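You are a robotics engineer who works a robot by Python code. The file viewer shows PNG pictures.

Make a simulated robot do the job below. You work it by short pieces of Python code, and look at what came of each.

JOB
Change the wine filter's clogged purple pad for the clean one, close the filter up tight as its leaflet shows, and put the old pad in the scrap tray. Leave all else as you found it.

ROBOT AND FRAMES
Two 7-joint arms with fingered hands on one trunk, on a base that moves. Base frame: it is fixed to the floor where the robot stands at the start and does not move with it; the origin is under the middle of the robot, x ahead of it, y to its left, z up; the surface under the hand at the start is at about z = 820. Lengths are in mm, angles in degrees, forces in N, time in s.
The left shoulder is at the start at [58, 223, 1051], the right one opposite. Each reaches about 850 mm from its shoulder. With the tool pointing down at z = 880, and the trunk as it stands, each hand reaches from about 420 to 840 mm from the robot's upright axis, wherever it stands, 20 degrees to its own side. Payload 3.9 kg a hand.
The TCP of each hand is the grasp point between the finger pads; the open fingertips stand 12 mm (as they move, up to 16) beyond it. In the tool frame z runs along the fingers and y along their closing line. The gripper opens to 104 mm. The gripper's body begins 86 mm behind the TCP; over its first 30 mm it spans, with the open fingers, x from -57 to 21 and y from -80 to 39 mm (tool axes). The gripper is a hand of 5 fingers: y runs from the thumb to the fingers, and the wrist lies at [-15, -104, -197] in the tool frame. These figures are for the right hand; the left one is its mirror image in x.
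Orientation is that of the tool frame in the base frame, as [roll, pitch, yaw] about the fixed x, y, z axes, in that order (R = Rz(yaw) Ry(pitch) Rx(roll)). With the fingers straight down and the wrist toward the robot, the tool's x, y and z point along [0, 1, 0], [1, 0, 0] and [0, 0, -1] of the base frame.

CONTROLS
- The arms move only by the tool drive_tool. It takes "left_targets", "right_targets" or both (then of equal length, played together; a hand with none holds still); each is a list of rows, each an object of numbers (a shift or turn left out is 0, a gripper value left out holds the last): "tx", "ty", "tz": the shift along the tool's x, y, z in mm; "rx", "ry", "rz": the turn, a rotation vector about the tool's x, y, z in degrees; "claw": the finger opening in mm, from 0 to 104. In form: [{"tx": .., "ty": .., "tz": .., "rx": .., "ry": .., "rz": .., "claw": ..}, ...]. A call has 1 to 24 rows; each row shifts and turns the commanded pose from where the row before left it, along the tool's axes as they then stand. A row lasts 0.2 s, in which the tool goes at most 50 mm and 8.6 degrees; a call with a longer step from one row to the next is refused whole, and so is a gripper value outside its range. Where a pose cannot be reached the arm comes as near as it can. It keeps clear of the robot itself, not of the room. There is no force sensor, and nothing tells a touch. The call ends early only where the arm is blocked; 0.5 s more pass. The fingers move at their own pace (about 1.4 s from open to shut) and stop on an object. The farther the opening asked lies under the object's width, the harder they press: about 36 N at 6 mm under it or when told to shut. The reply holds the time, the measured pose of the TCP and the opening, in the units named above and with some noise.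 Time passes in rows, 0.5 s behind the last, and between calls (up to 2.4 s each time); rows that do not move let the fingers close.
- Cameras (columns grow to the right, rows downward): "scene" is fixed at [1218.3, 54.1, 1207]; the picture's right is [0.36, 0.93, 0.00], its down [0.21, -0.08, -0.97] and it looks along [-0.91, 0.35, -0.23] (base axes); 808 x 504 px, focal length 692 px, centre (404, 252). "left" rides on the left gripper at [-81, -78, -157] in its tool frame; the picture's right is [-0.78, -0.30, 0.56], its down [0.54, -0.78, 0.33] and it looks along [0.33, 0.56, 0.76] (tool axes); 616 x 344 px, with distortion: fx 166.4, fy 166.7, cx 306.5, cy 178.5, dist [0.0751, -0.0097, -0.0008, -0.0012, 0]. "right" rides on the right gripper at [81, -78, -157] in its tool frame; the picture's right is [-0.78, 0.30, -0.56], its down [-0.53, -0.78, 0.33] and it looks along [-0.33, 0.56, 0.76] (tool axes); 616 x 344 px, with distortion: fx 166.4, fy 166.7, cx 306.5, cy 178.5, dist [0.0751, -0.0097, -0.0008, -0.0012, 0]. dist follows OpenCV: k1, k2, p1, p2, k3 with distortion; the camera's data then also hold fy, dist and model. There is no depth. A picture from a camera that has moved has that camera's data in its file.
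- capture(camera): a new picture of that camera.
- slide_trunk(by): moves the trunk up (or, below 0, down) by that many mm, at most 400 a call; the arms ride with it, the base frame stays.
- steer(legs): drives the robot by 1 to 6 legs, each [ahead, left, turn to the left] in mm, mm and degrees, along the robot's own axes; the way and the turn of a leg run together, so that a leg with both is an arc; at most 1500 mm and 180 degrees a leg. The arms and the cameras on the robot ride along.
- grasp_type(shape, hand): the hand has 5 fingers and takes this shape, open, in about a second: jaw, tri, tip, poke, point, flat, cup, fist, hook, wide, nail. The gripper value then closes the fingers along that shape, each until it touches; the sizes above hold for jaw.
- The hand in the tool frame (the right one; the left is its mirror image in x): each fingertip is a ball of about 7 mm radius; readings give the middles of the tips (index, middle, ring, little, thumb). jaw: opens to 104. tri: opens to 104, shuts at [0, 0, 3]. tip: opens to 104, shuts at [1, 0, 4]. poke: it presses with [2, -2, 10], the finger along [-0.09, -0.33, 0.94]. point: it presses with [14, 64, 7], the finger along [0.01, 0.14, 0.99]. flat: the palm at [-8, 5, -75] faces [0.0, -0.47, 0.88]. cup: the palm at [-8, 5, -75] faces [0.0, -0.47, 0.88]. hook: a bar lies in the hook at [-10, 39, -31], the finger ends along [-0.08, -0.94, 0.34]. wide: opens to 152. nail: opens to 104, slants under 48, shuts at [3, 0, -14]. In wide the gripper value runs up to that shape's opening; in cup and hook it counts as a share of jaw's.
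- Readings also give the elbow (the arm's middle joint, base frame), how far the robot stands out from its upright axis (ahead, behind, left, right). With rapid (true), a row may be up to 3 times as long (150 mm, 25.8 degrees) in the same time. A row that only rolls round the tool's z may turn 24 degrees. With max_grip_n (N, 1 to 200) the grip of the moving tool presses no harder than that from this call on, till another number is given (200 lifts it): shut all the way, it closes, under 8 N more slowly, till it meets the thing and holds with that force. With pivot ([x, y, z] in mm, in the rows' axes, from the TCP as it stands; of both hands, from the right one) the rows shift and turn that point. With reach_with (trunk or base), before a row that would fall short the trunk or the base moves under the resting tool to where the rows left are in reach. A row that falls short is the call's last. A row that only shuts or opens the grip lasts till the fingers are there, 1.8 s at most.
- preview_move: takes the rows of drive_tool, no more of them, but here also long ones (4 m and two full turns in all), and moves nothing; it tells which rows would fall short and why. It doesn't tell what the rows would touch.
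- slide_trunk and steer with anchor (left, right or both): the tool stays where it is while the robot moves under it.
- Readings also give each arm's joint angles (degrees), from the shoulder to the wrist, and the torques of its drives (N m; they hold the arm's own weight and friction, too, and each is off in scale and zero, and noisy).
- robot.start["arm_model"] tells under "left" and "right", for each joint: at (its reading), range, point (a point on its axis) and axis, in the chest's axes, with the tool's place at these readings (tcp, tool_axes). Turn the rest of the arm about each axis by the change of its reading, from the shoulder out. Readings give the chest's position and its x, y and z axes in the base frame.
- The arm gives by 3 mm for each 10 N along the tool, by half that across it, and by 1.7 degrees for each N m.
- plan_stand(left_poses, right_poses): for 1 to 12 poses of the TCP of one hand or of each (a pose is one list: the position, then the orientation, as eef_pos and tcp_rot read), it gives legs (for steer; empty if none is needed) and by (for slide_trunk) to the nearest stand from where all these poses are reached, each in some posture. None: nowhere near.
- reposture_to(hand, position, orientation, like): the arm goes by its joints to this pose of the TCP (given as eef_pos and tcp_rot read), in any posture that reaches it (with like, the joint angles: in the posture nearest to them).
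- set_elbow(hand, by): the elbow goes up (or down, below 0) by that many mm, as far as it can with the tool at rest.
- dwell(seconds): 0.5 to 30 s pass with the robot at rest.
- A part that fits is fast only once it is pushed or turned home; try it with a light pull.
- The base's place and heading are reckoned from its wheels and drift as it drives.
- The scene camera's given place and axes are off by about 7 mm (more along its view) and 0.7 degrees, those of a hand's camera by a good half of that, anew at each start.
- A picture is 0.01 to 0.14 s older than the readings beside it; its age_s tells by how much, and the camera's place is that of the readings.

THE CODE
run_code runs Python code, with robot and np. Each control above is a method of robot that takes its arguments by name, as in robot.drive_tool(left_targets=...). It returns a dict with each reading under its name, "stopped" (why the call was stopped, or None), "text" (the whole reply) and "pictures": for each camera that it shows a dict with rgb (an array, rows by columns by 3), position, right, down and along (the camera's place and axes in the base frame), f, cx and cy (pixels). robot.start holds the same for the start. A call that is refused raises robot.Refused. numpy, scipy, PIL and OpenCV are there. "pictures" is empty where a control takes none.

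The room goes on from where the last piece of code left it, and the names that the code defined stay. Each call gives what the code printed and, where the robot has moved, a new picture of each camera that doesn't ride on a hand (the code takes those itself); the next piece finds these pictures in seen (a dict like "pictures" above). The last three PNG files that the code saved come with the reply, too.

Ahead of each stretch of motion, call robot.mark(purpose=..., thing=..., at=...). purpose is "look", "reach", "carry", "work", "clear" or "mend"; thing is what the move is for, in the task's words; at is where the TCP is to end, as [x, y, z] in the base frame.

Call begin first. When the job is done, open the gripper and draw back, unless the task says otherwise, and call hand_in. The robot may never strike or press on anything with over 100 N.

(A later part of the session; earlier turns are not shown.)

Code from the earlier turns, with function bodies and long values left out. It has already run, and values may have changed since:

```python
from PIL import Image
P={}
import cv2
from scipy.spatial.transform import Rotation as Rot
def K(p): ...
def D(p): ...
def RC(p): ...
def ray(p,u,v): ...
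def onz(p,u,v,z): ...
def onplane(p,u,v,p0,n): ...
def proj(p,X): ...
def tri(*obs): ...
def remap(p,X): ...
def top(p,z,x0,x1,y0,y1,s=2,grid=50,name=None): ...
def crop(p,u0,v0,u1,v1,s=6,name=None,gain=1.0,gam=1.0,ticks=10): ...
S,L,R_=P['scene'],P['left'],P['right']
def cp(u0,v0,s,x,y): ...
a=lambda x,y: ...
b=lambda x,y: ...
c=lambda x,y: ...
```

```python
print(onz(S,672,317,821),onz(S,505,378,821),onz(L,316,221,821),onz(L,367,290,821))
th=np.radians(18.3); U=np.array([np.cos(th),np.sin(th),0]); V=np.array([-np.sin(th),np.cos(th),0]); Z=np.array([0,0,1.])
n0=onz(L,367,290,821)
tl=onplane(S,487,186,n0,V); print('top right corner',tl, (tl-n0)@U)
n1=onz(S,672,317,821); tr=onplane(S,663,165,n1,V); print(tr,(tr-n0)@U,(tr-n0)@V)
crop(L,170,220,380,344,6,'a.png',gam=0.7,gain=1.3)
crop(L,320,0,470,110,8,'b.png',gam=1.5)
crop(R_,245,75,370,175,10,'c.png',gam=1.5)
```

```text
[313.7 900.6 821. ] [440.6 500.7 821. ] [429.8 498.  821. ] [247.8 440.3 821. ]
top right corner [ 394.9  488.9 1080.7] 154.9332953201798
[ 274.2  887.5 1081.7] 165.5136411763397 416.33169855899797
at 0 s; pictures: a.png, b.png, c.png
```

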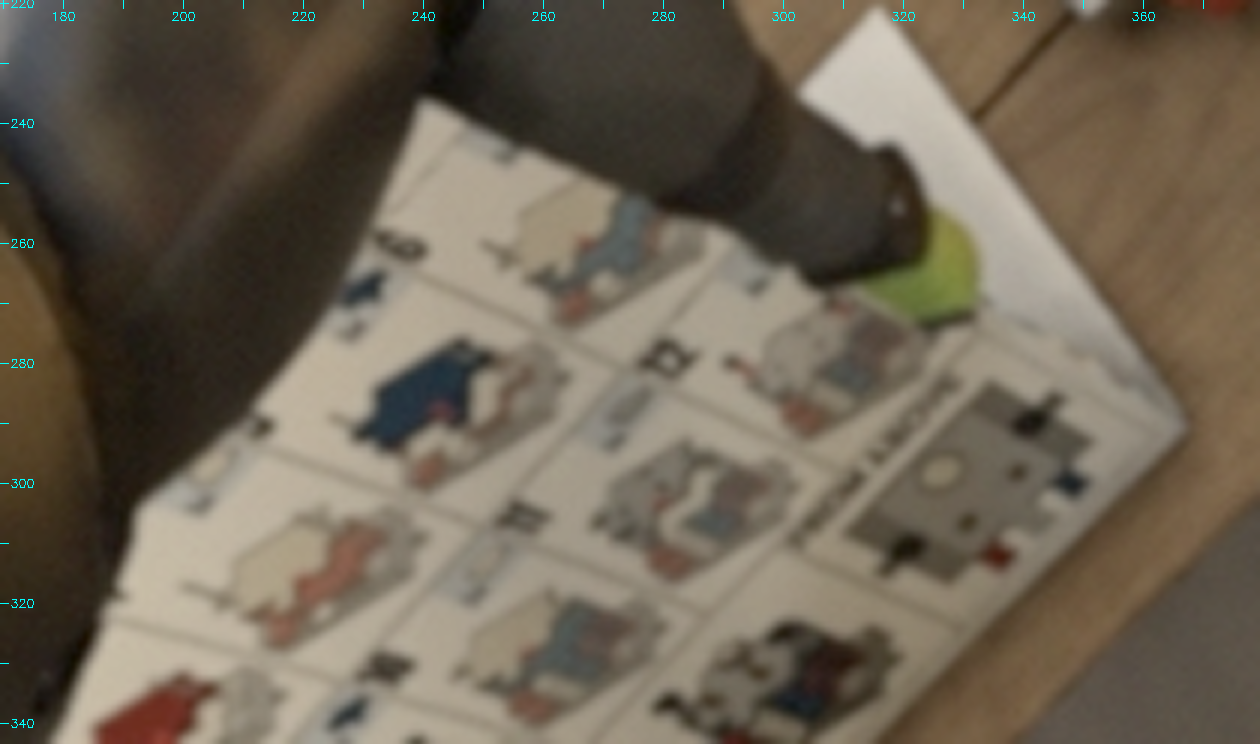

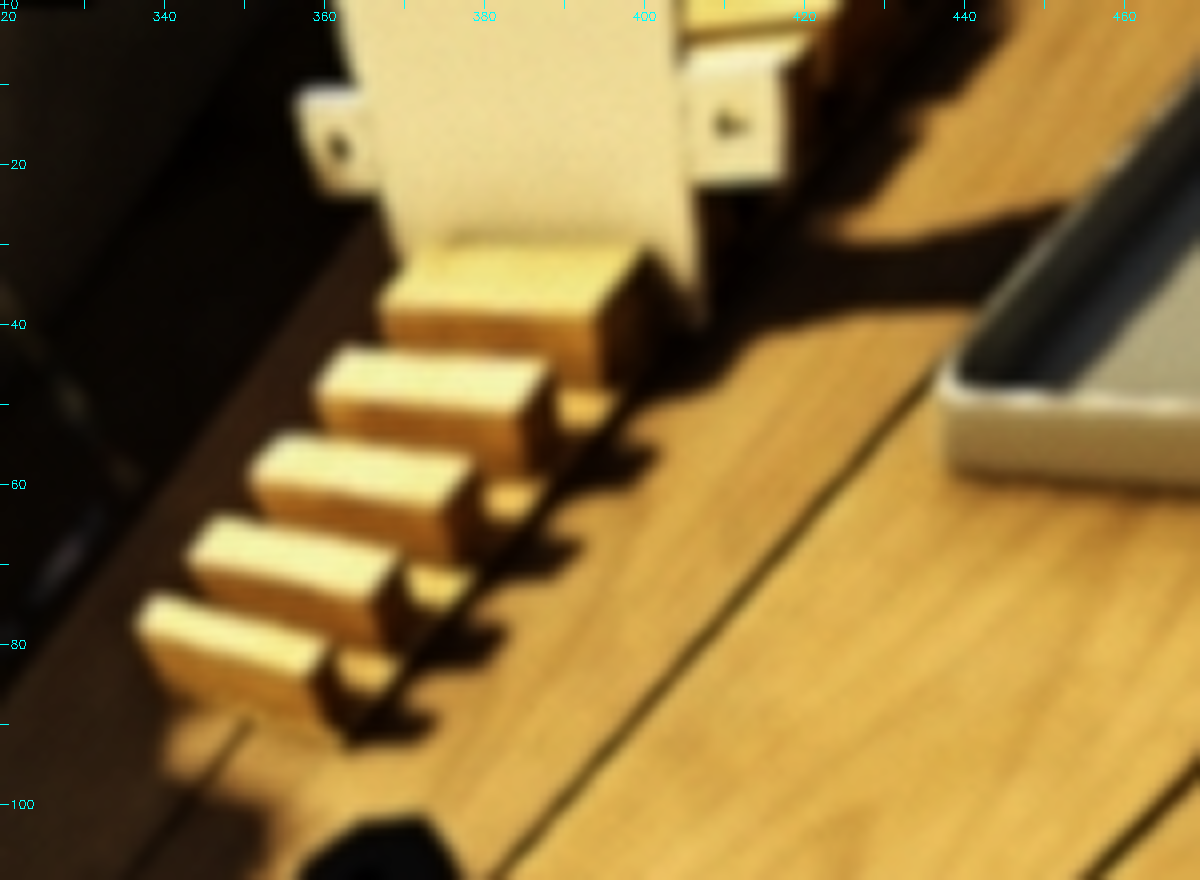

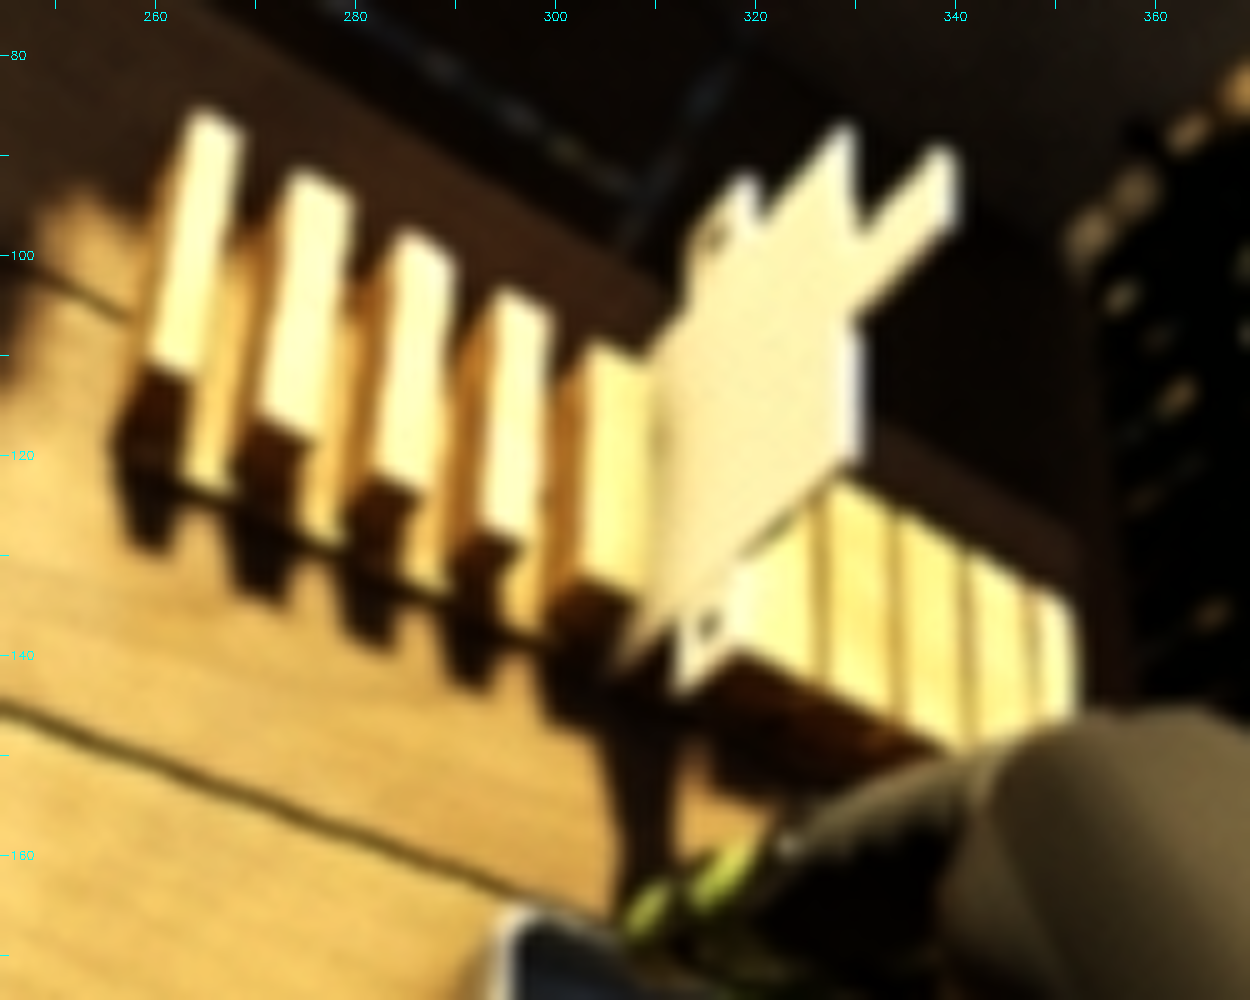

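```python
import time
from scipy.optimize import least_squares, minimize
AM=robot.start['arm_model']
last=dict(robot.start)
def rpy2R(e): return Rot.from_euler('xyz',e,degrees=True).as_matrix()
def R2rpy(R): return Rot.from_matrix(R).as_euler('xyz',degrees=True)
def rv(axis,deg):
    axis=np.asarray(axis,float); return Rot.from_rotvec(axis/np.linalg.norm(axis)*np.radians(deg)).as_matrix()
def rod(a,t):
    x,y,z=a;c=np.cos(t);s=np.sin(t);C=1-c
    return np.array([[c+x*x*C,x*y*C-z*s,x*z*C+y*s],[y*x*C+z*s,c+y*y*C,y*z*C-x*s],[z*x*C-y*s,z*y*C+x*s,c+z*z*C]])
AMn={h:dict(at=np.array(m['at']),pt=np.array(m['point']),ax=np.array(m['axis'])/np.linalg.norm(m['axis'],axis=1)[:,None],tcp=np.array(m['tcp']),R=Rot.from_matrix(np.array(m['tool_axes']).T).as_matrix(),rng=np.array(m['range'])) for h,m in AM.items()}
def chest(r=None):
    r=r or last; return np.array(r['chest position']),np.array(r['chest axes']).T
def fk(h,q,ch=None,pts=False):
    m=AMn[h]; cp_,cR=ch or chest(); R=cR.copy(); t=cp_.copy(); J=[];A=[]
    for i in range(7):
        J.append(R@m['pt'][i]+t); A.append(R@m['ax'][i])
        Ri=rod(m['ax'][i],np.radians(q[i]-m['at'][i])); t=t+R@(m['pt'][i]-Ri@m['pt'][i]); R=R@Ri
    return (R@m['tcp']+t,R@m['R'],np.array(J),np.array(A)) if pts else (R@m['tcp']+t,R@m['R'])
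def ik(h,p,R,q0,ch=None,it=60,margin=3):
    m=AMn[h]; q=np.array(q0,float); lo=m['rng'][:,0]+margin; hi=m['rng'][:,1]-margin
    for k in range(it):
        pp,RR,J,A=fk(h,q,ch,True)
        e=np.r_[p-pp,Rot.from_matrix(R@RR.T).as_rotvec()*200]
        if np.linalg.norm(e)<0.2: break
        Jm=np.r_[np.cross(A,pp-J).T,A.T*200]
        w=np.ones(7)
        for _ in range(3):
            dq=np.degrees((w[:,None]*Jm.T)@np.linalg.solve((Jm*w)@Jm.T+100*np.eye(6),e))
            bad=((q>=hi-1e-6)&(dq>0))|((q<=lo+1e-6)&(dq<0))
            if not bad.any(): break
            w[bad]=0
        dq*=min(1,20/max(np.abs(dq).max(),1e-9)); q=np.clip(q+dq,lo,hi)
    return q,np.linalg.norm(e)
for h in ['left','right']:
    p,R=fk(h,last[h+'_joint angles']); print(h,p,R2rpy(R),last[h+'_eef_pos'])
CAM={}
for h in ['left','right']:
    R=rpy2R(last[h+'_tcp_rot']); p=np.array(last[h+'_eef_pos'])
    CAM[h]=(R.T@(P[h]['position']-p),RC(P[h])@R); print(CAM[h][0],np.round(CAM[h][1]*100,1))
def camat(h,p,R):
    c=dict(P[h]); c['position']=p+R@CAM[h][0]; M=CAM[h][1]@R.T; c['right'],c['down'],c['along']=M; return c
# leaflet
LU=(160*U+260*Z); LH=np.linalg.norm(LU); LU/=LH; LN=np.cross(LU,V); print(LN)
g=np.array([[n0+V*a_+LU*b_ for a_ in np.linspace(0,416,9)] for b_ in np.linspace(0,LH,7)]).reshape(-1,3)
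mask=np.zeros((344,616),np.uint8); cv2.fillPoly(mask,[np.array([[0,230],[130,208],[250,140],[303,160],[300,185],[285,200],[338,255],[330,280],[240,245],[195,300],[185,344],[0,344]])],1)
mask[:3]=1;mask[-3:]=1;mask[:,:3]=1;mask[:,-3:]=1
dt=cv2.distanceTransform(1-mask,cv2.DIST_L2,3)-cv2.distanceTransform(mask,cv2.DIST_L2,3)
hb=np.array([[x,y,z] for x in(-24,58) for y in(-68,74) for z in(-129,11)]+[[-81,-78,-157],[15,-104,-197]])
p0=np.array(last['left_eef_pos']);R0=rpy2R(last['left_tcp_rot'])
def cost(x,verb=False):
    p=p0+x[:3]*100; R=Rot.from_rotvec(x[3:]).as_matrix()@R0; c=camat('left',p,R)
    uv=np.nan_to_num(proj(c,g),nan=-300); uc=np.clip(uv,0,[615,343])
    d=dt[uc[:,1].astype(int),uc[:,0].astype(int)]-np.linalg.norm(uv-uc,axis=1)
    G=uv.reshape(7,9,2); r1=np.linalg.norm(np.diff(G,axis=1),axis=2)/52; r2=np.linalg.norm(np.diff(G,axis=0),axis=2)/(LH/6)
    H=p+hb@R.T; cl=((H-n0)@LN).min(); 
    res=np.r_[r1.ravel(),r2.ravel()]
    if verb: print(p,R2rpy(R),'clear',cl,H[:,2].min(),'res',res.min(),res.mean(),'vis',d.min(),'rot',np.degrees(np.linalg.norm(x[3:])))
    return np.mean(1/(res+.05))+0.02*np.sum(np.clip(2-d,0,None))/5+0.05*max(0,45-cl)+0.05*max(0,900-H[:,2].min())+0.06*np.linalg.norm(x[:3])+0.3*np.linalg.norm(x[3:])
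rs=np.random.RandomState(0);out=[]
for k in range(8):
    r=minimize(cost,np.r_[-2,2,-1,0,0,1]+rs.randn(6)*.5,method='Powell',options=dict(maxfev=2500)); out.append((r.fun,r.x))
for f,x in sorted(out,key=lambda t:t[0])[:5]:
    print(round(f,2),end=' ');cost(x,True)
    print('   ',ik('left',p0+x[:3]*100,Rot.from_rotvec(x[3:]).as_matrix()@R0,last['left_joint angles']))
```

```text
left [ 344.7  373.1 1087.8] [179.9  -0.1  90. ] [345.6, 376.8, 1086.5]
right [ 431.6   58.5 1071.1] [-179.9   -0.1   89.9] [432.5, 62.3, 1068.9]
[ -81.7  -80.2 -155.5] [[-77.6 -29.8  55.7]
 [ 53.7 -77.5  33.4]
 [ 33.2  55.8  76.1]]
[  80.5  -78.  -158.3] [[-77.9  29.6 -55.3]
 [-53.3 -77.7  33.5]
 [-33.1  55.6  76.3]]
[-0.8 -0.3  0.5]
2.03 [ 246.5  490.8 1089.6] [-158.1  -73.1   46.8] clear 62.43811620517076 1055.6297423896324 res 0.33959056987441827 0.7049847083002636 vis 0.9549999833106995 rot 78.52042188750387
    (array([112.6, 125.4, -45.6, 141. ,  86.2, -80. , -41.7]), np.float64(46.96238929883103))
2.5 [ 23.4 760.7 980. ] [-151.3   50.4  172.9] clear 113.3693029422848 906.5141593755002 res 0.40095377502082363 0.5801927594817908 vis -13.784299850463867 rot 86.63189011735004
    (array([ -59.5,   57.9,  131.8,   39.9,   87.4, -109.1,    8.4]), np.float64(0.028059200400829272))
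2.52 [ 207.7  369.3 1175.4] [-95.3 -66.5 -12. ] clear 164.92751374014182 1123.5967126972696 res 0.28000314527416575 0.5268231092935995 vis 0.9549999833106995 rot 95.06464543979544
    (array([  41.7,  123.9,   49. ,  141. ,  108.4, -109. ,  -20. ]), np.float64(42.288218152165506))
2.55 [125.3 503.4 963.3] [-177.6   46.7 -175.9] clear 123.44175631017278 911.448865574274 res 0.27640540960201443 0.5871520341108545 vis -9.423600196838379 rot 101.58232457438558
    (array([-34.8,  18.5, 118.8, 141. ,  84.3, -96.7,  69.4]), np.float64(35.16066053497223))
2.6 [ 223.7  371.3 1112.5] [-136.6   -5.2  139.3] clear 95.84875461160462 1051.7813227691017 res 0.2041496554072453 0.49986950912244094 vis -4.648600101470947 rot 66.23325507080432
    (array([  36.6,  127.7,    0.8,  109.7,  137.7, -111.9,   67.3]), np.float64(0.0011582372362472643))
at 0 s; pictures: none, as the robot has not moved
```

```python
top(L,0,-700,1200,-900,1300,0.5,200,'a.png'); top(R_,0,-700,1200,-1100,1100,0.5,200,'b.png')
crop(S,0,280,330,504,4,'c.png',gam=0.55)
T0=np.array([U,V,Z])
for n,x in dict(kR=[497.8,249.7,992.5],kL=[445.7,407.6,992.9],FR=[555.3,286.4,950],FL=[513.5,411.9,950],NR=[429.6,244.2,950],tab=[374.6,279.5,949.4],tabi=[411.9,292,949.5],blue=[391.1,233.5,933.6],gauge=[504.1,339.7,982],nipR=[453.3,286.2,982.8],nipL=[431.3,351.5,984],base=[437.9,211.4,854.4],leaf=n0).items(): print(n,T0@x)
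```

```text
kR [551.   80.8 992.5]
kL [551.1 247.  992.9]
FR [617.1  97.6 950. ]
FL [616.9 229.8 950. ]
NR [484.6  97.  950. ]
tab [443.4 147.7 949.4]
tabi [482.8 147.9 949.5]
blue [444.6  98.9 933.6]
gauge [585.3 164.2 982. ]
nipR [520.2 129.4 982.8]
nipL [519.9 198.3 984. ]
base [482.1  63.2 854.4]
leaf [373.5 340.2 821. ]
at 0 s; pictures: a.png, b.png, c.png
```

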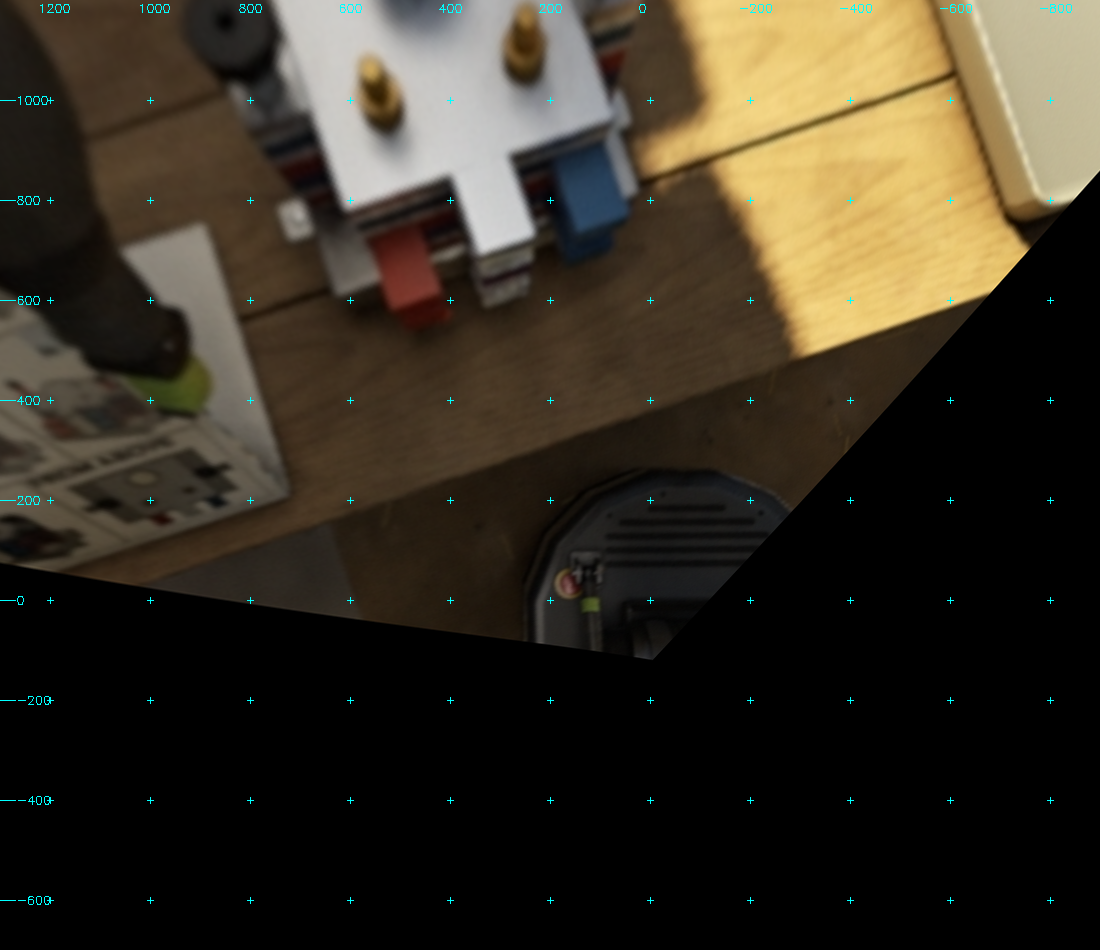

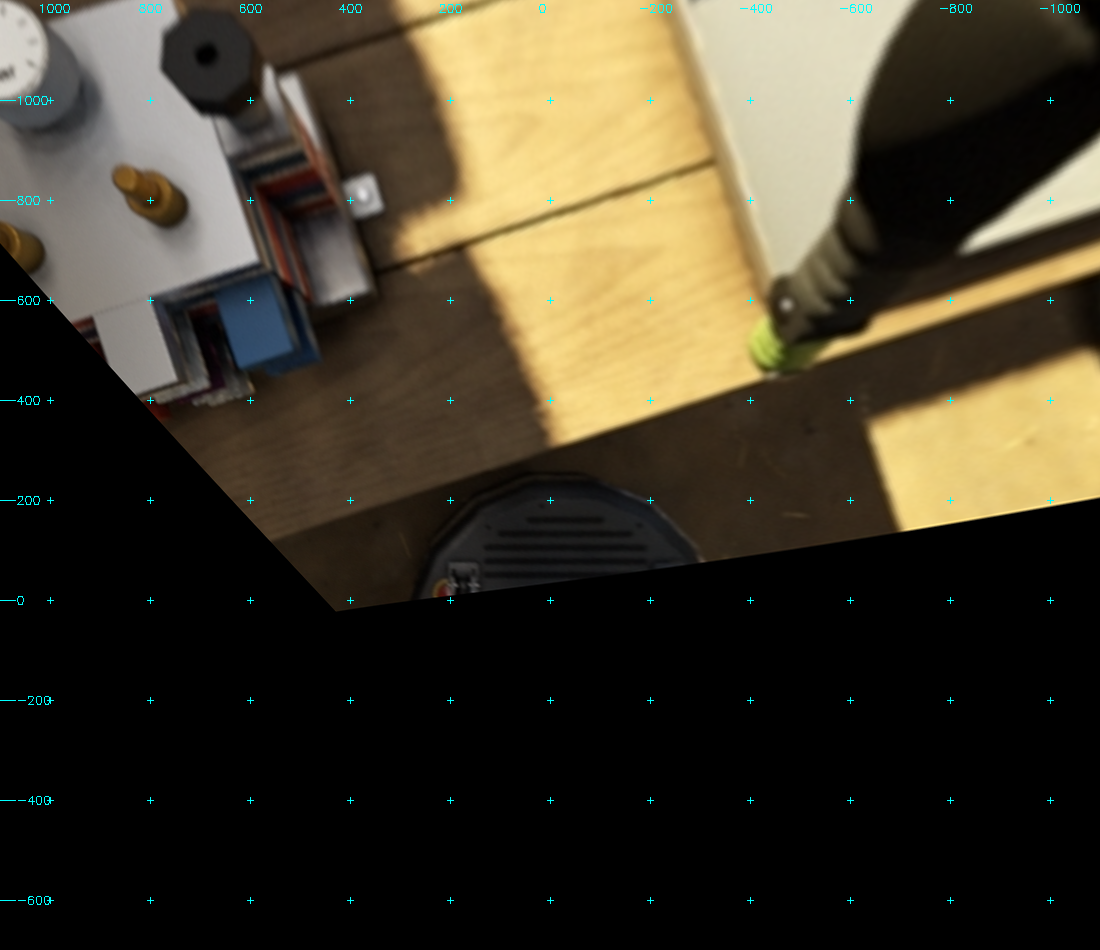

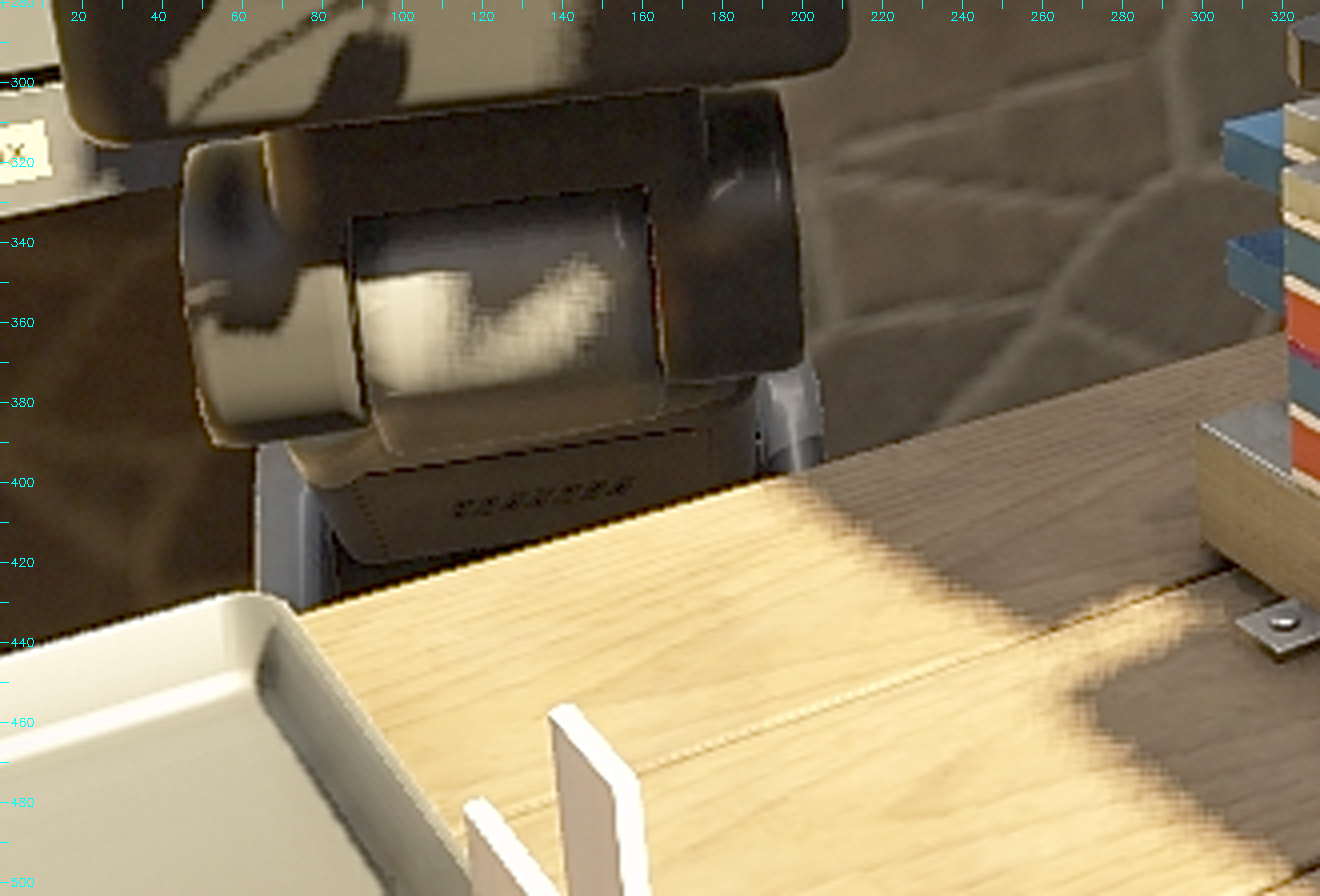

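```python
def Rz(a): return rv([0,0,1],a)
RD=np.array([[0,1,0],[1,0,0],[0,0,-1.]]).T  # tool down, in table frame
ch0=(np.array([21.,0,1056.7]),np.array([[0.9859,0,-0.1674],[0,1,0],[0.1674,0,0.9859]]).T)
def chat(u,v,dz=0): return (ch0[0]+[u,v,dz],ch0[1])
qL0=np.array(last['left_joint angles']);qR0=np.array(last['right_joint angles'])
def sweep(h,p,ch,q0,Rb=RD):
    q,e=ik(h,np.array(p,float),Rb,q0,ch,200); out=[]
    if e>1: return None
    for s in(-1,1):
        qq=q.copy(); a_=0
        while abs(a_)<220:
            q2,e=ik(h,np.array(p,float),Rz(a_+s*10)@Rb,qq,ch,30)
            if e>1: break
            qq=q2;a_+=s*10
        out.append(a_)
    return out,q.round()
for u,v in[(0,164),(-50,164),(40,164),(0,80)]:
  for dz in (0,100):
    ch=chat(u,v,dz); print('stand',u,v,dz)
    for h,q0 in(('left',qL0),('right',qR0)):
        for kv in(81,247): print('  ',h,kv,sweep(h,[551,kv,988],ch,q0))
```

```text
stand 0 164 0
   left 81 None
   left 247 None
   right 81 ([-110, 40], array([ 109.,   30.,  -77.,  102., -114.,   93., -112.]))
   right 247 ([-60, 50], array([ 112.,    3.,  -81.,   81., -116.,   94., -104.]))
stand 0 164 100
   left 81 None
   left 247 None
   right 81 ([-140, 50], array([ 100.,   32.,  -84.,  107., -124.,   86., -106.]))
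   right 247 ([-60, 50], array([ 103.,    4.,  -88.,   86., -123.,   87.,  -98.]))
stand -50 164 0
   left 81 None
   left 247 None
   right 81 ([-100, 40], array([ 108.,   26.,  -78.,   90., -115.,   89., -119.]))
   right 247 ([-40, 40], array([ 111.,   -0.,  -81.,   69., -117.,   89., -113.]))
stand -50 164 100
   left 81 None
   left 247 None
   right 81 ([-110, 40], array([ 100.,   29.,  -84.,   95., -123.,   81., -113.]))
   right 247 ([-50, 50], array([ 102.,    2.,  -87.,   74., -124.,   82., -106.]))
stand 40 164 0
   left 81 None
   left 247 None
   right 81 ([-130, 50], array([ 109.,   32.,  -76.,  110., -112.,   97., -106.]))
   right 247 ([-70, 60], array([ 113.,    4.,  -81.,   90., -114.,   97.,  -97.]))
stand 40 164 100
   left 81 None
   left 247 None
   right 81 ([-220, 50], array([ 100.,   34.,  -84.,  115., -123.,   89., -100.]))
   right 247 ([-70, 60], array([ 104.,    5.,  -88.,   95., -123.,   91.,  -91.]))
stand 0 80 0
   left 81 None
   left 247 ([-100, 30], array([-31., 144.,  49., 106.,  91., -55.,  66.]))
   right 81 ([-90, 50], array([ 110.,   16.,  -79.,   93., -115.,   94., -106.]))
   right 247 ([-20, 50], array([ 113.,  -13.,  -82.,   63., -116.,   91., -106.]))
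stand 0 80 100
   left 81 None
   left 247 ([-100, 30], array([-41., 144.,  45., 111.,  73., -49.,  81.]))
   right 81 ([-110, 50], array([ 102.,   18.,  -86.,   98., -124.,   88., -100.]))
   right 247 ([-20, 60], array([ 104.,  -11.,  -89.,   69., -122.,   85.,  -99.]))
at 0 s; pictures: none, as the robot has not moved
```

```python
MIR=np.array([1,1,-1,1,-1,-1,-1])
def gik(h,p,R,ch,n=14,seed=0):
    rs=np.random.RandomState(seed); m=AMn[h]; out=[]
    for k in range(n):
        q0=m['rng'][:,0]+rs.rand(7)*(m['rng'][:,1]-m['rng'][:,0]); q0[0]=rs.uniform(-20,120);q0[1]=rs.uniform(0,80)
        q,e=ik(h,np.array(p,float),R,q0,ch,60)
        if e<1: out.append((np.minimum(q-m['rng'][:,0],m['rng'][:,1]-q).min(),q))
    return sorted(out,key=lambda t:-t[0])
print(fk('left',np.array([109,30,-77,102,-114,93,-112])*MIR,chat(0,164))[0])
ch=chat(20,164,60)
for yaw in range(-150,121,30):
    s=gik('right',[551,81,988],Rz(yaw)@RD,ch)
    print(yaw,len(s),[(q.round(),fk('right',q,ch,True)[2][3].round()) for m,q in s[:2]])
```

```text
[  33.2  694.  1307.4]
-150 0 []
-120 5 [(array([ 131.,   -8., -140.,   58.,  -43.,  106.,  -19.]), array([ 362.,   -3., 1267.])), (array([ 128.,   -5., -132.,   59.,  129., -110.,  164.]), array([ 372.,  -20., 1254.]))]
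-90 6 [(array([ 138.,   -5., -137.,   75.,  -56.,   94.,  -37.]), array([ 343.,  -18., 1301.])), (array([ 126.,    4., -117.,   75.,  -75.,  108.,  -30.]), array([ 376.,  -64., 1250.]))]
-60 6 [(array([ 142.,    2., -133.,   91.,  -72.,   81.,  -51.]), array([ 329.,  -56., 1323.])), (array([ 125.,   12., -109.,   91.,   88., -103.,  132.]), array([ 376., -113., 1242.]))]
-30 6 [(array([ 123.,   22., -105.,  103.,   75.,  -92.,  109.]), array([ 366., -167., 1230.])), (array([ 142.,   13., -128.,  103.,  -90.,   71.,  -68.]), array([ 327., -121., 1318.]))]
0 9 [(array([118.,  33., -98., 110.,  69., -79.,  80.]), array([ 352., -222., 1198.])), (array([ 110.,   33.,  -89.,  110., -116.,   85., -103.]), array([ 360., -224., 1162.]))]
30 9 [(array([ 118.,   40.,  -99.,  108., -101.,   60., -136.]), array([ 332., -255., 1189.])), (array([109.,  40., -88., 108.,  75., -67.,  42.]), array([ 340., -257., 1152.]))]
60 8 [(array([ 97.,  40., -73.,  99.,  91., -68.,  -1.]), array([ 344., -256., 1105.])), (array([ 82.,  34., -52.,  99.,  80., -83.,  -2.]), array([ 352., -229., 1039.]))]
90 5 [(array([ 91.,  33., -63.,  84., 104., -83., -39.]), array([ 364., -222., 1078.])), (array([ 83.,  28., -49.,  84.,  94., -92., -37.]), array([ 368., -200., 1039.]))]
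120 6 [(array([  92.,   22.,  -60.,   68.,  109., -102.,  -69.]), array([ 388., -169., 1077.])), (array([ 90.,  21., -55.,  68., -74., 104., 112.]), array([ 388., -163., 1067.]))]
at 0 s; pictures: none, as the robot has not moved
```

```python
import itertools
qr=np.array([109,30,-77,102,-114,93,-112.]); pr,Rr=fk('right',qr,chat(0,0)); Mx=np.diag([1,-1,1.])
for s in itertools.product([1,-1],repeat=4):
    sg=np.array([1,1,s[0],1,s[1],s[2],s[3]]); p,R=fk('left',qr*sg,chat(0,0))
    if np.linalg.norm(p-Mx@pr)<60: print(sg,p,pr,R2rpy(R),R2rpy(Rr))
for yaw in (-60,-30,0,30,60,90):
    s=gik('left',[551,247,988],Rz(yaw)@RD,ch)
    print(yaw,len(s),[(q.round(),fk('left',q,ch,True)[2][3].round()) for m,q in s[:3]])
def fr(z,y):
    z=np.array(z,float);z/=np.linalg.norm(z);y=np.array(y,float);y-=z*(y@z);y/=np.linalg.norm(y);return np.array([np.cross(y,z),y,z]).T
print('pad poses, right')
for n,p,R in [('palm up',[460,164,900],fr([1,0,0],[0,0,-1])),('palm up hi',[460,164,1000],fr([1,0,0],[0,0,-1])),('palm down',[460,164,900],fr([1,0,0],[0,0,1])),('palm down hi',[460,164,1000],fr([1,0,0],[0,0,1])),
  ('side, fingers right',[460,164,900],fr([0,0,-1],[0,-1,0])),('side, fingers left',[460,164,900],fr([0,0,-1],[0,1,0])),
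  ('rack thick f.right',[731,-242,975],fr([0,0,-1],[0,-1,0])),('rack thick f.left',[731,-242,975],fr([0,0,-1],[0,1,0])),('rack side',[731,-242,975],RD)]:
    s=gik('right',p,R,ch); print(n,len(s),[(q.round(),fk('right',q,ch,True)[2][3].round()) for m,q in s[:2]])
```

```text
[1 1 1 1 1 1 1] [550.7  78.2 991.5] [550.7 -82.3 991.1] [179.4  -0.4  89.5] [179.4   0.1  90.5]
-60 8 [(array([ 97.,  40., -73.,  99.,  92., -68.,  -2.]), array([ 341.,  583., 1106.])), (array([ 82.,  34., -51.,  99.,  80., -83.,  -3.]), array([ 350.,  556., 1039.])), (array([ 139.,   32., -133.,   99.,  135.,  -33.,  -21.]), array([ 307.,  546., 1284.]))]
-30 9 [(array([108.,  41., -87., 108.,  75., -67.,  42.]), array([ 337.,  584., 1152.])), (array([ 117.,   40.,  -99.,  108., -101.,   60., -136.]), array([ 330.,  582., 1189.])), (array([ 84.,  34., -56., 108.,  63., -87.,  34.]), array([ 352.,  556., 1048.]))]
0 9 [(array([118.,  34., -98., 110.,  68., -79.,  80.]), array([ 350.,  549., 1197.])), (array([ 111.,   34.,  -90.,  110., -115.,   84., -102.]), array([ 357.,  551., 1167.])), (array([ 135.,   29., -119.,  110., -103.,   63.,  -95.]), array([ 327.,  526., 1274.]))]
30 6 [(array([ 123.,   23., -104.,  104.,   75.,  -92.,  109.]), array([ 365.,  495., 1229.])), (array([ 120.,   24., -101.,  104., -108.,   95.,  -72.]), array([ 370.,  498., 1214.])), (array([ 142.,   14., -128.,  104.,  -90.,   71.,  -68.]), array([ 326.,  449., 1318.]))]
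60 6 [(array([ 142.,    2., -133.,   92.,  -72.,   81.,  -51.]), array([ 329.,  383., 1324.])), (array([ 125.,   13., -109.,   92.,   87., -103.,  132.]), array([ 375.,  440., 1242.])), (array([ 123.,   14., -106.,   92.,  -95.,  105.,  -49.]), array([ 379.,  443., 1233.]))]
90 6 [(array([ 138.,   -5., -137.,   76.,  -57.,   93.,  -37.]), array([ 343.,  345., 1303.])), (array([ 126.,    4., -117.,   76.,  -75.,  108.,  -30.]), array([ 376.,  392., 1251.])), (array([ 124.,    6., -113.,   76.,  102., -111.,  151.]), array([ 382.,  398., 1239.]))]
pad poses, right
palm up 7 [(array([ 22.,  -5., -55., 126., 144., 101.,  38.]), array([159., -14., 795.])), (array([  32.,    1.,  -62.,  126.,  -28., -108., -131.]), array([213., -49., 811.]))]
palm up hi 3 [(array([ 154.,  -12., -125.,  130.,   66.,  -63.,  -33.]), array([ 274.,   20., 1362.])), (array([ 104.,    8.,  -94.,  130., -136.,  112.,  115.]), array([ 406.,  -87., 1132.]))]
palm down 6 [(array([  24.,   17.,  -72.,  104., -109.,  -75.,   99.]), array([ 165., -138.,  803.])), (array([  27.,   18.,  -75.,  104., -107.,  -77.,   98.]), array([ 178., -142.,  808.]))]
palm down hi 7 [(array([ 41.,  19., -81., 120., -91., -81.,  80.]), array([ 246., -149.,  841.])), (array([  25.,   14.,  -66.,  120., -101.,  -64.,   82.]), array([ 171., -124.,  801.]))]
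side, fingers right 5 [(array([ 123.,   -8., -120.,   85.,  -67.,   99.,   -9.]), array([ 378.,    4., 1229.])), (array([ 137.,  -19., -136.,   85.,  -48.,   84.,  -19.]), array([ 333.,   57., 1283.]))]
side, fingers left 6 [(array([ 84.,  31., -73., 105.,  92., -67., -20.]), array([ 361., -215., 1039.])), (array([ 72.,  26., -58., 106.,  83., -79., -21.]), array([ 352., -192.,  981.]))]
rack thick f.right 0 []
rack thick f.left 0 []
rack side 7 [(array([101.,  44., -78.,  52.,  78., -64.,   8.]), array([ 329., -275., 1119.])), (array([ 89.,  40., -49.,  52.,  58., -74.,   4.]), array([ 339., -259., 1075.]))]
at 0 s; pictures: none, as the robot has not moved
```

```python
def upd(r):
    for k,v in r.items():
        if k not in('pictures','text'): last[k]=v
    if r.get('stopped'): print('STOPPED',r['stopped'])
    return r
LOG=[]
def cap(c,n=1):
    ps=[];rr=[]
    for i in range(n):
        r=upd(robot.capture(camera=c)); ps.append(r['pictures'][c]); rr.append(r)
    p=dict(ps[0])
    p['rgb']=np.mean([q['rgb'].astype(np.float32) for q in ps],0).round().astype(np.uint8)
    for k in('position','right','down','along'): p[k]=T0@np.mean([q[k] for q in ps],0)   # table frame from here on
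    M=Rot.from_matrix(RC(p)).as_matrix(); p['right'],p['down'],p['along']=M
    p['cam']=c; p['t']=last.get('t')
    p['tool']={h:(T0@np.mean([r[h+'_eef_pos'] for r in rr],0),T0@Rot.from_euler('xyz',[r[h+'_tcp_rot'] for r in rr],degrees=True).mean().as_matrix()) for h in('left','right') if h+'_eef_pos' in rr[0]}
    LOG.append(p); return p
def show(p,name,s=2,gam=1.0):
    a=((p['rgb']/255.)**gam*255).astype(np.uint8); Image.fromarray(cv2.resize(a,None,fx=s,fy=s,interpolation=cv2.INTER_CUBIC)).save(name)
S0=cap('scene',4); L0=cap('left',4); R0c=cap('right',4)
robot.mark(purpose='reach',thing='wine filter',at=(T0@[452,212,1069]).tolist())
r=upd(robot.steer(legs=[[-4,151,18.3]])); print(r['text'])
L1=cap('left',4); R1=cap('right',4); S1=cap('scene',4)
show(L1,'a.png',gam=.75); show(R1,'b.png',gam=.75); print(L1['tool'])
```

```text
t: 2.2
left_eef_pos: [183.3, 614.5, 1085.1]
left_tcp_rot: [-179.9, 0.0, 108.0]
left_grip_width: 103.9
left_shape: jaw
left_fingertips: [[-6.1, 58.1, 3.3], [11.6, 58.8, 4.9], [27.9, 59.3, -0.8], [42.9, 57.1, -18.7], [-0.3, -57.9, 2.3]]
left_joint angles: [29.6, 96.7, 28.6, 122.3, 101.7, -96.2, 35.5]
left_joint torques: [5.53, 13.59, 5.51, -2.95, -0.37, 0.4, 0.01]
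left_elbow: [-145.5, 688.6, 1098.9]
right_eef_pos: [363.6, 342.1, 1070.2]
right_tcp_rot: [-179.9, 0.2, 108.1]
right_grip_width: 103.4
right_shape: jaw
right_fingertips: [[5.4, 58.2, 2.8], [-11.5, 59.4, 3.9], [-27.8, 59.8, 0.2], [-43.5, 56.3, -18.7], [0.1, -59.6, 2.6]]
right_joint angles: [121.4, 6.9, -71.5, 99.6, -102.7, 108.4, -91.8]
right_joint torques: [10.43, 1.6, 7.79, -2.84, -0.93, -0.08, 0.05]
right_elbow: [386.7, 28.3, 1179.1]
trunk travel left (down, up): [-175.0, 216.0]
robot x, y, heading: [-27.0, 148.9, 18.0]
stands out: [509.0, 424.0, 620.0, 303.0]
chest position: [-10.0, 157.5, 1057.1]
chest axes: [[0.9371, 0.3062, -0.1674], [-0.3108, 0.9505, -0.0016], [0.1586, 0.0535, 0.9859]]
{}
at 2 s; pictures: scene, a.png, b.png
```

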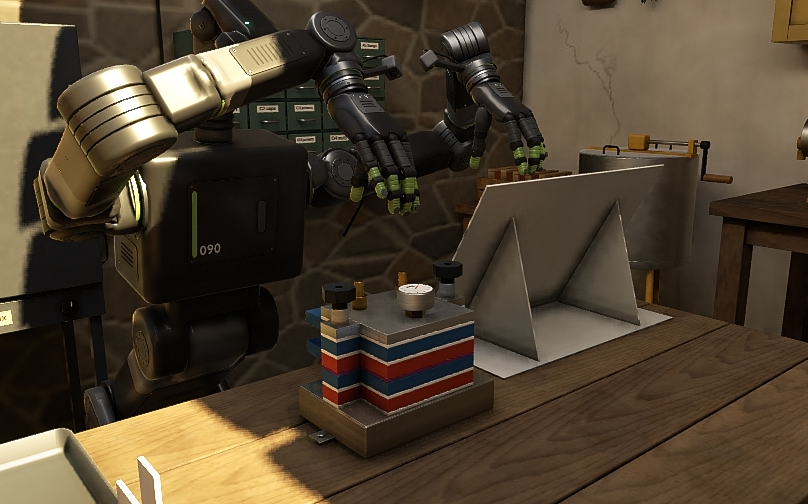

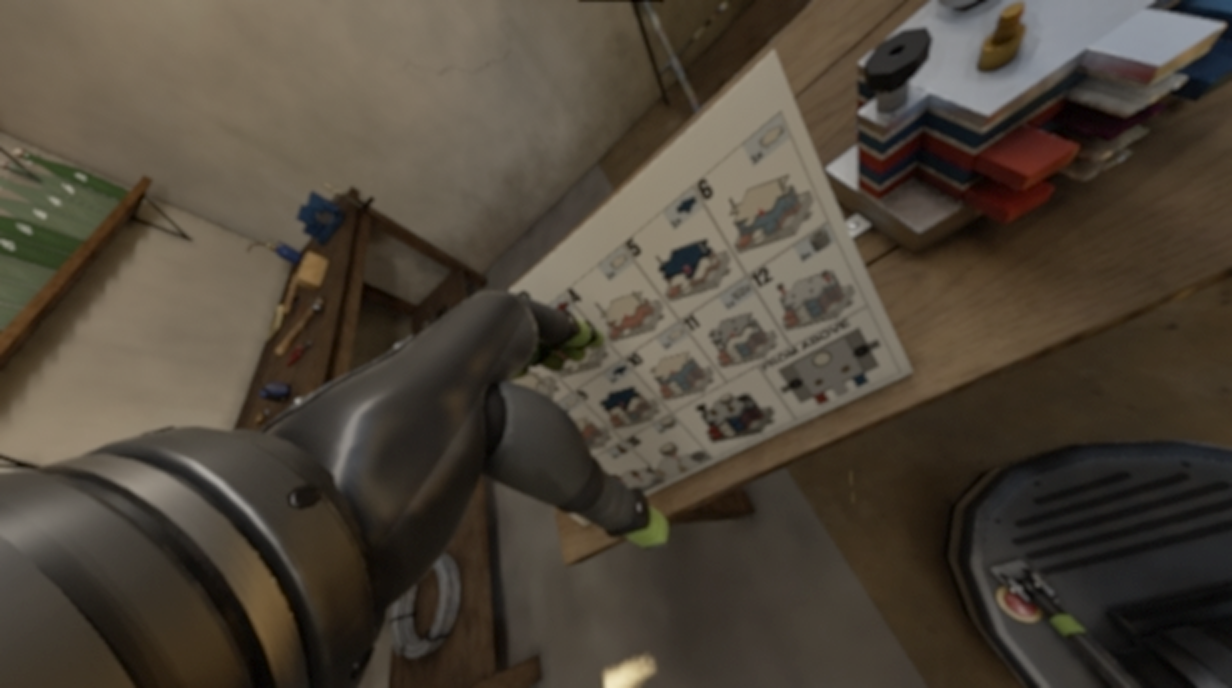

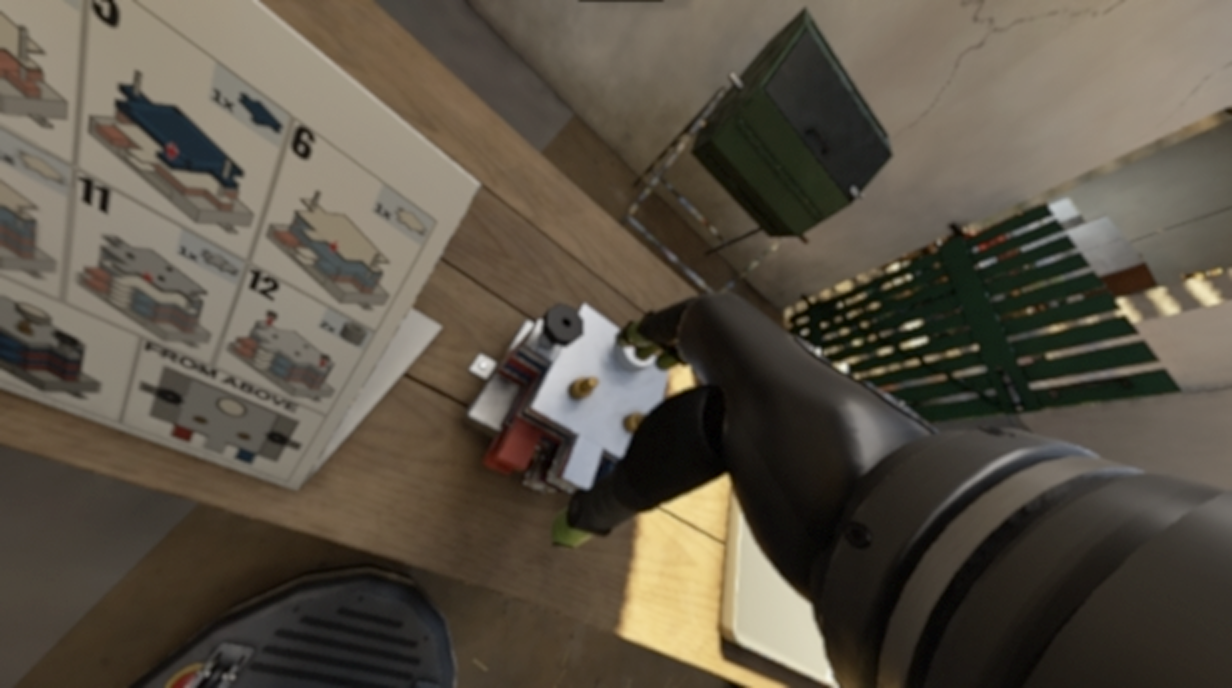

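```python
r=robot.capture(camera='left'); print(r.keys(), r['text'])
c_tr=tri((L1,776/2-.25,50/2-.25),(R1,481/2-.25,185/2-.25),(S1,487,186)); c_br=tri((L1,913/2-.25,373/2-.25),(R1,298/2-.25,489/2-.25)); print(c_tr,c_br)
LB=c_br[0]; LUp=c_tr[0]-LB; LUp[1]=0; LH=np.linalg.norm(LUp); LUp/=LH; LN=np.cross(LUp,[0,1,0]); print(LUp,LH,LN)
def leaf(p,s=3,v0=0,v1=420,h0=0,h1=310,gain=1.5):
    hs=np.arange(h1,h0,-1/s); vs=np.arange(v1,v0,-1/s)
    X=LB+hs[:,None,None]*LUp+vs[None,:,None]*np.array([0,1,0.])
    return np.clip(remap(p,X)*gain,0,255).astype(np.uint8)
Image.fromarray(leaf(L1)).save('a.png');Image.fromarray(leaf(R1)).save('b.png')
```

```text
dict_keys(['stopped', 'text', 'taken', 'pictures']) taken
(array([ 529. ,  337. , 1080.3]), [array([-0.9,  1.1]), array([ 0.5, -1.4]), array([-1.4,  0.5])]) (array([376. , 340.6, 823.1]), [array([0.1, 0. ]), array([ 0. , -0.1])])
[0.5 0.  0.9] 299.20098190820386 [-0.9  0.   0.5]
at 2 s; pictures: a.png, b.png
```

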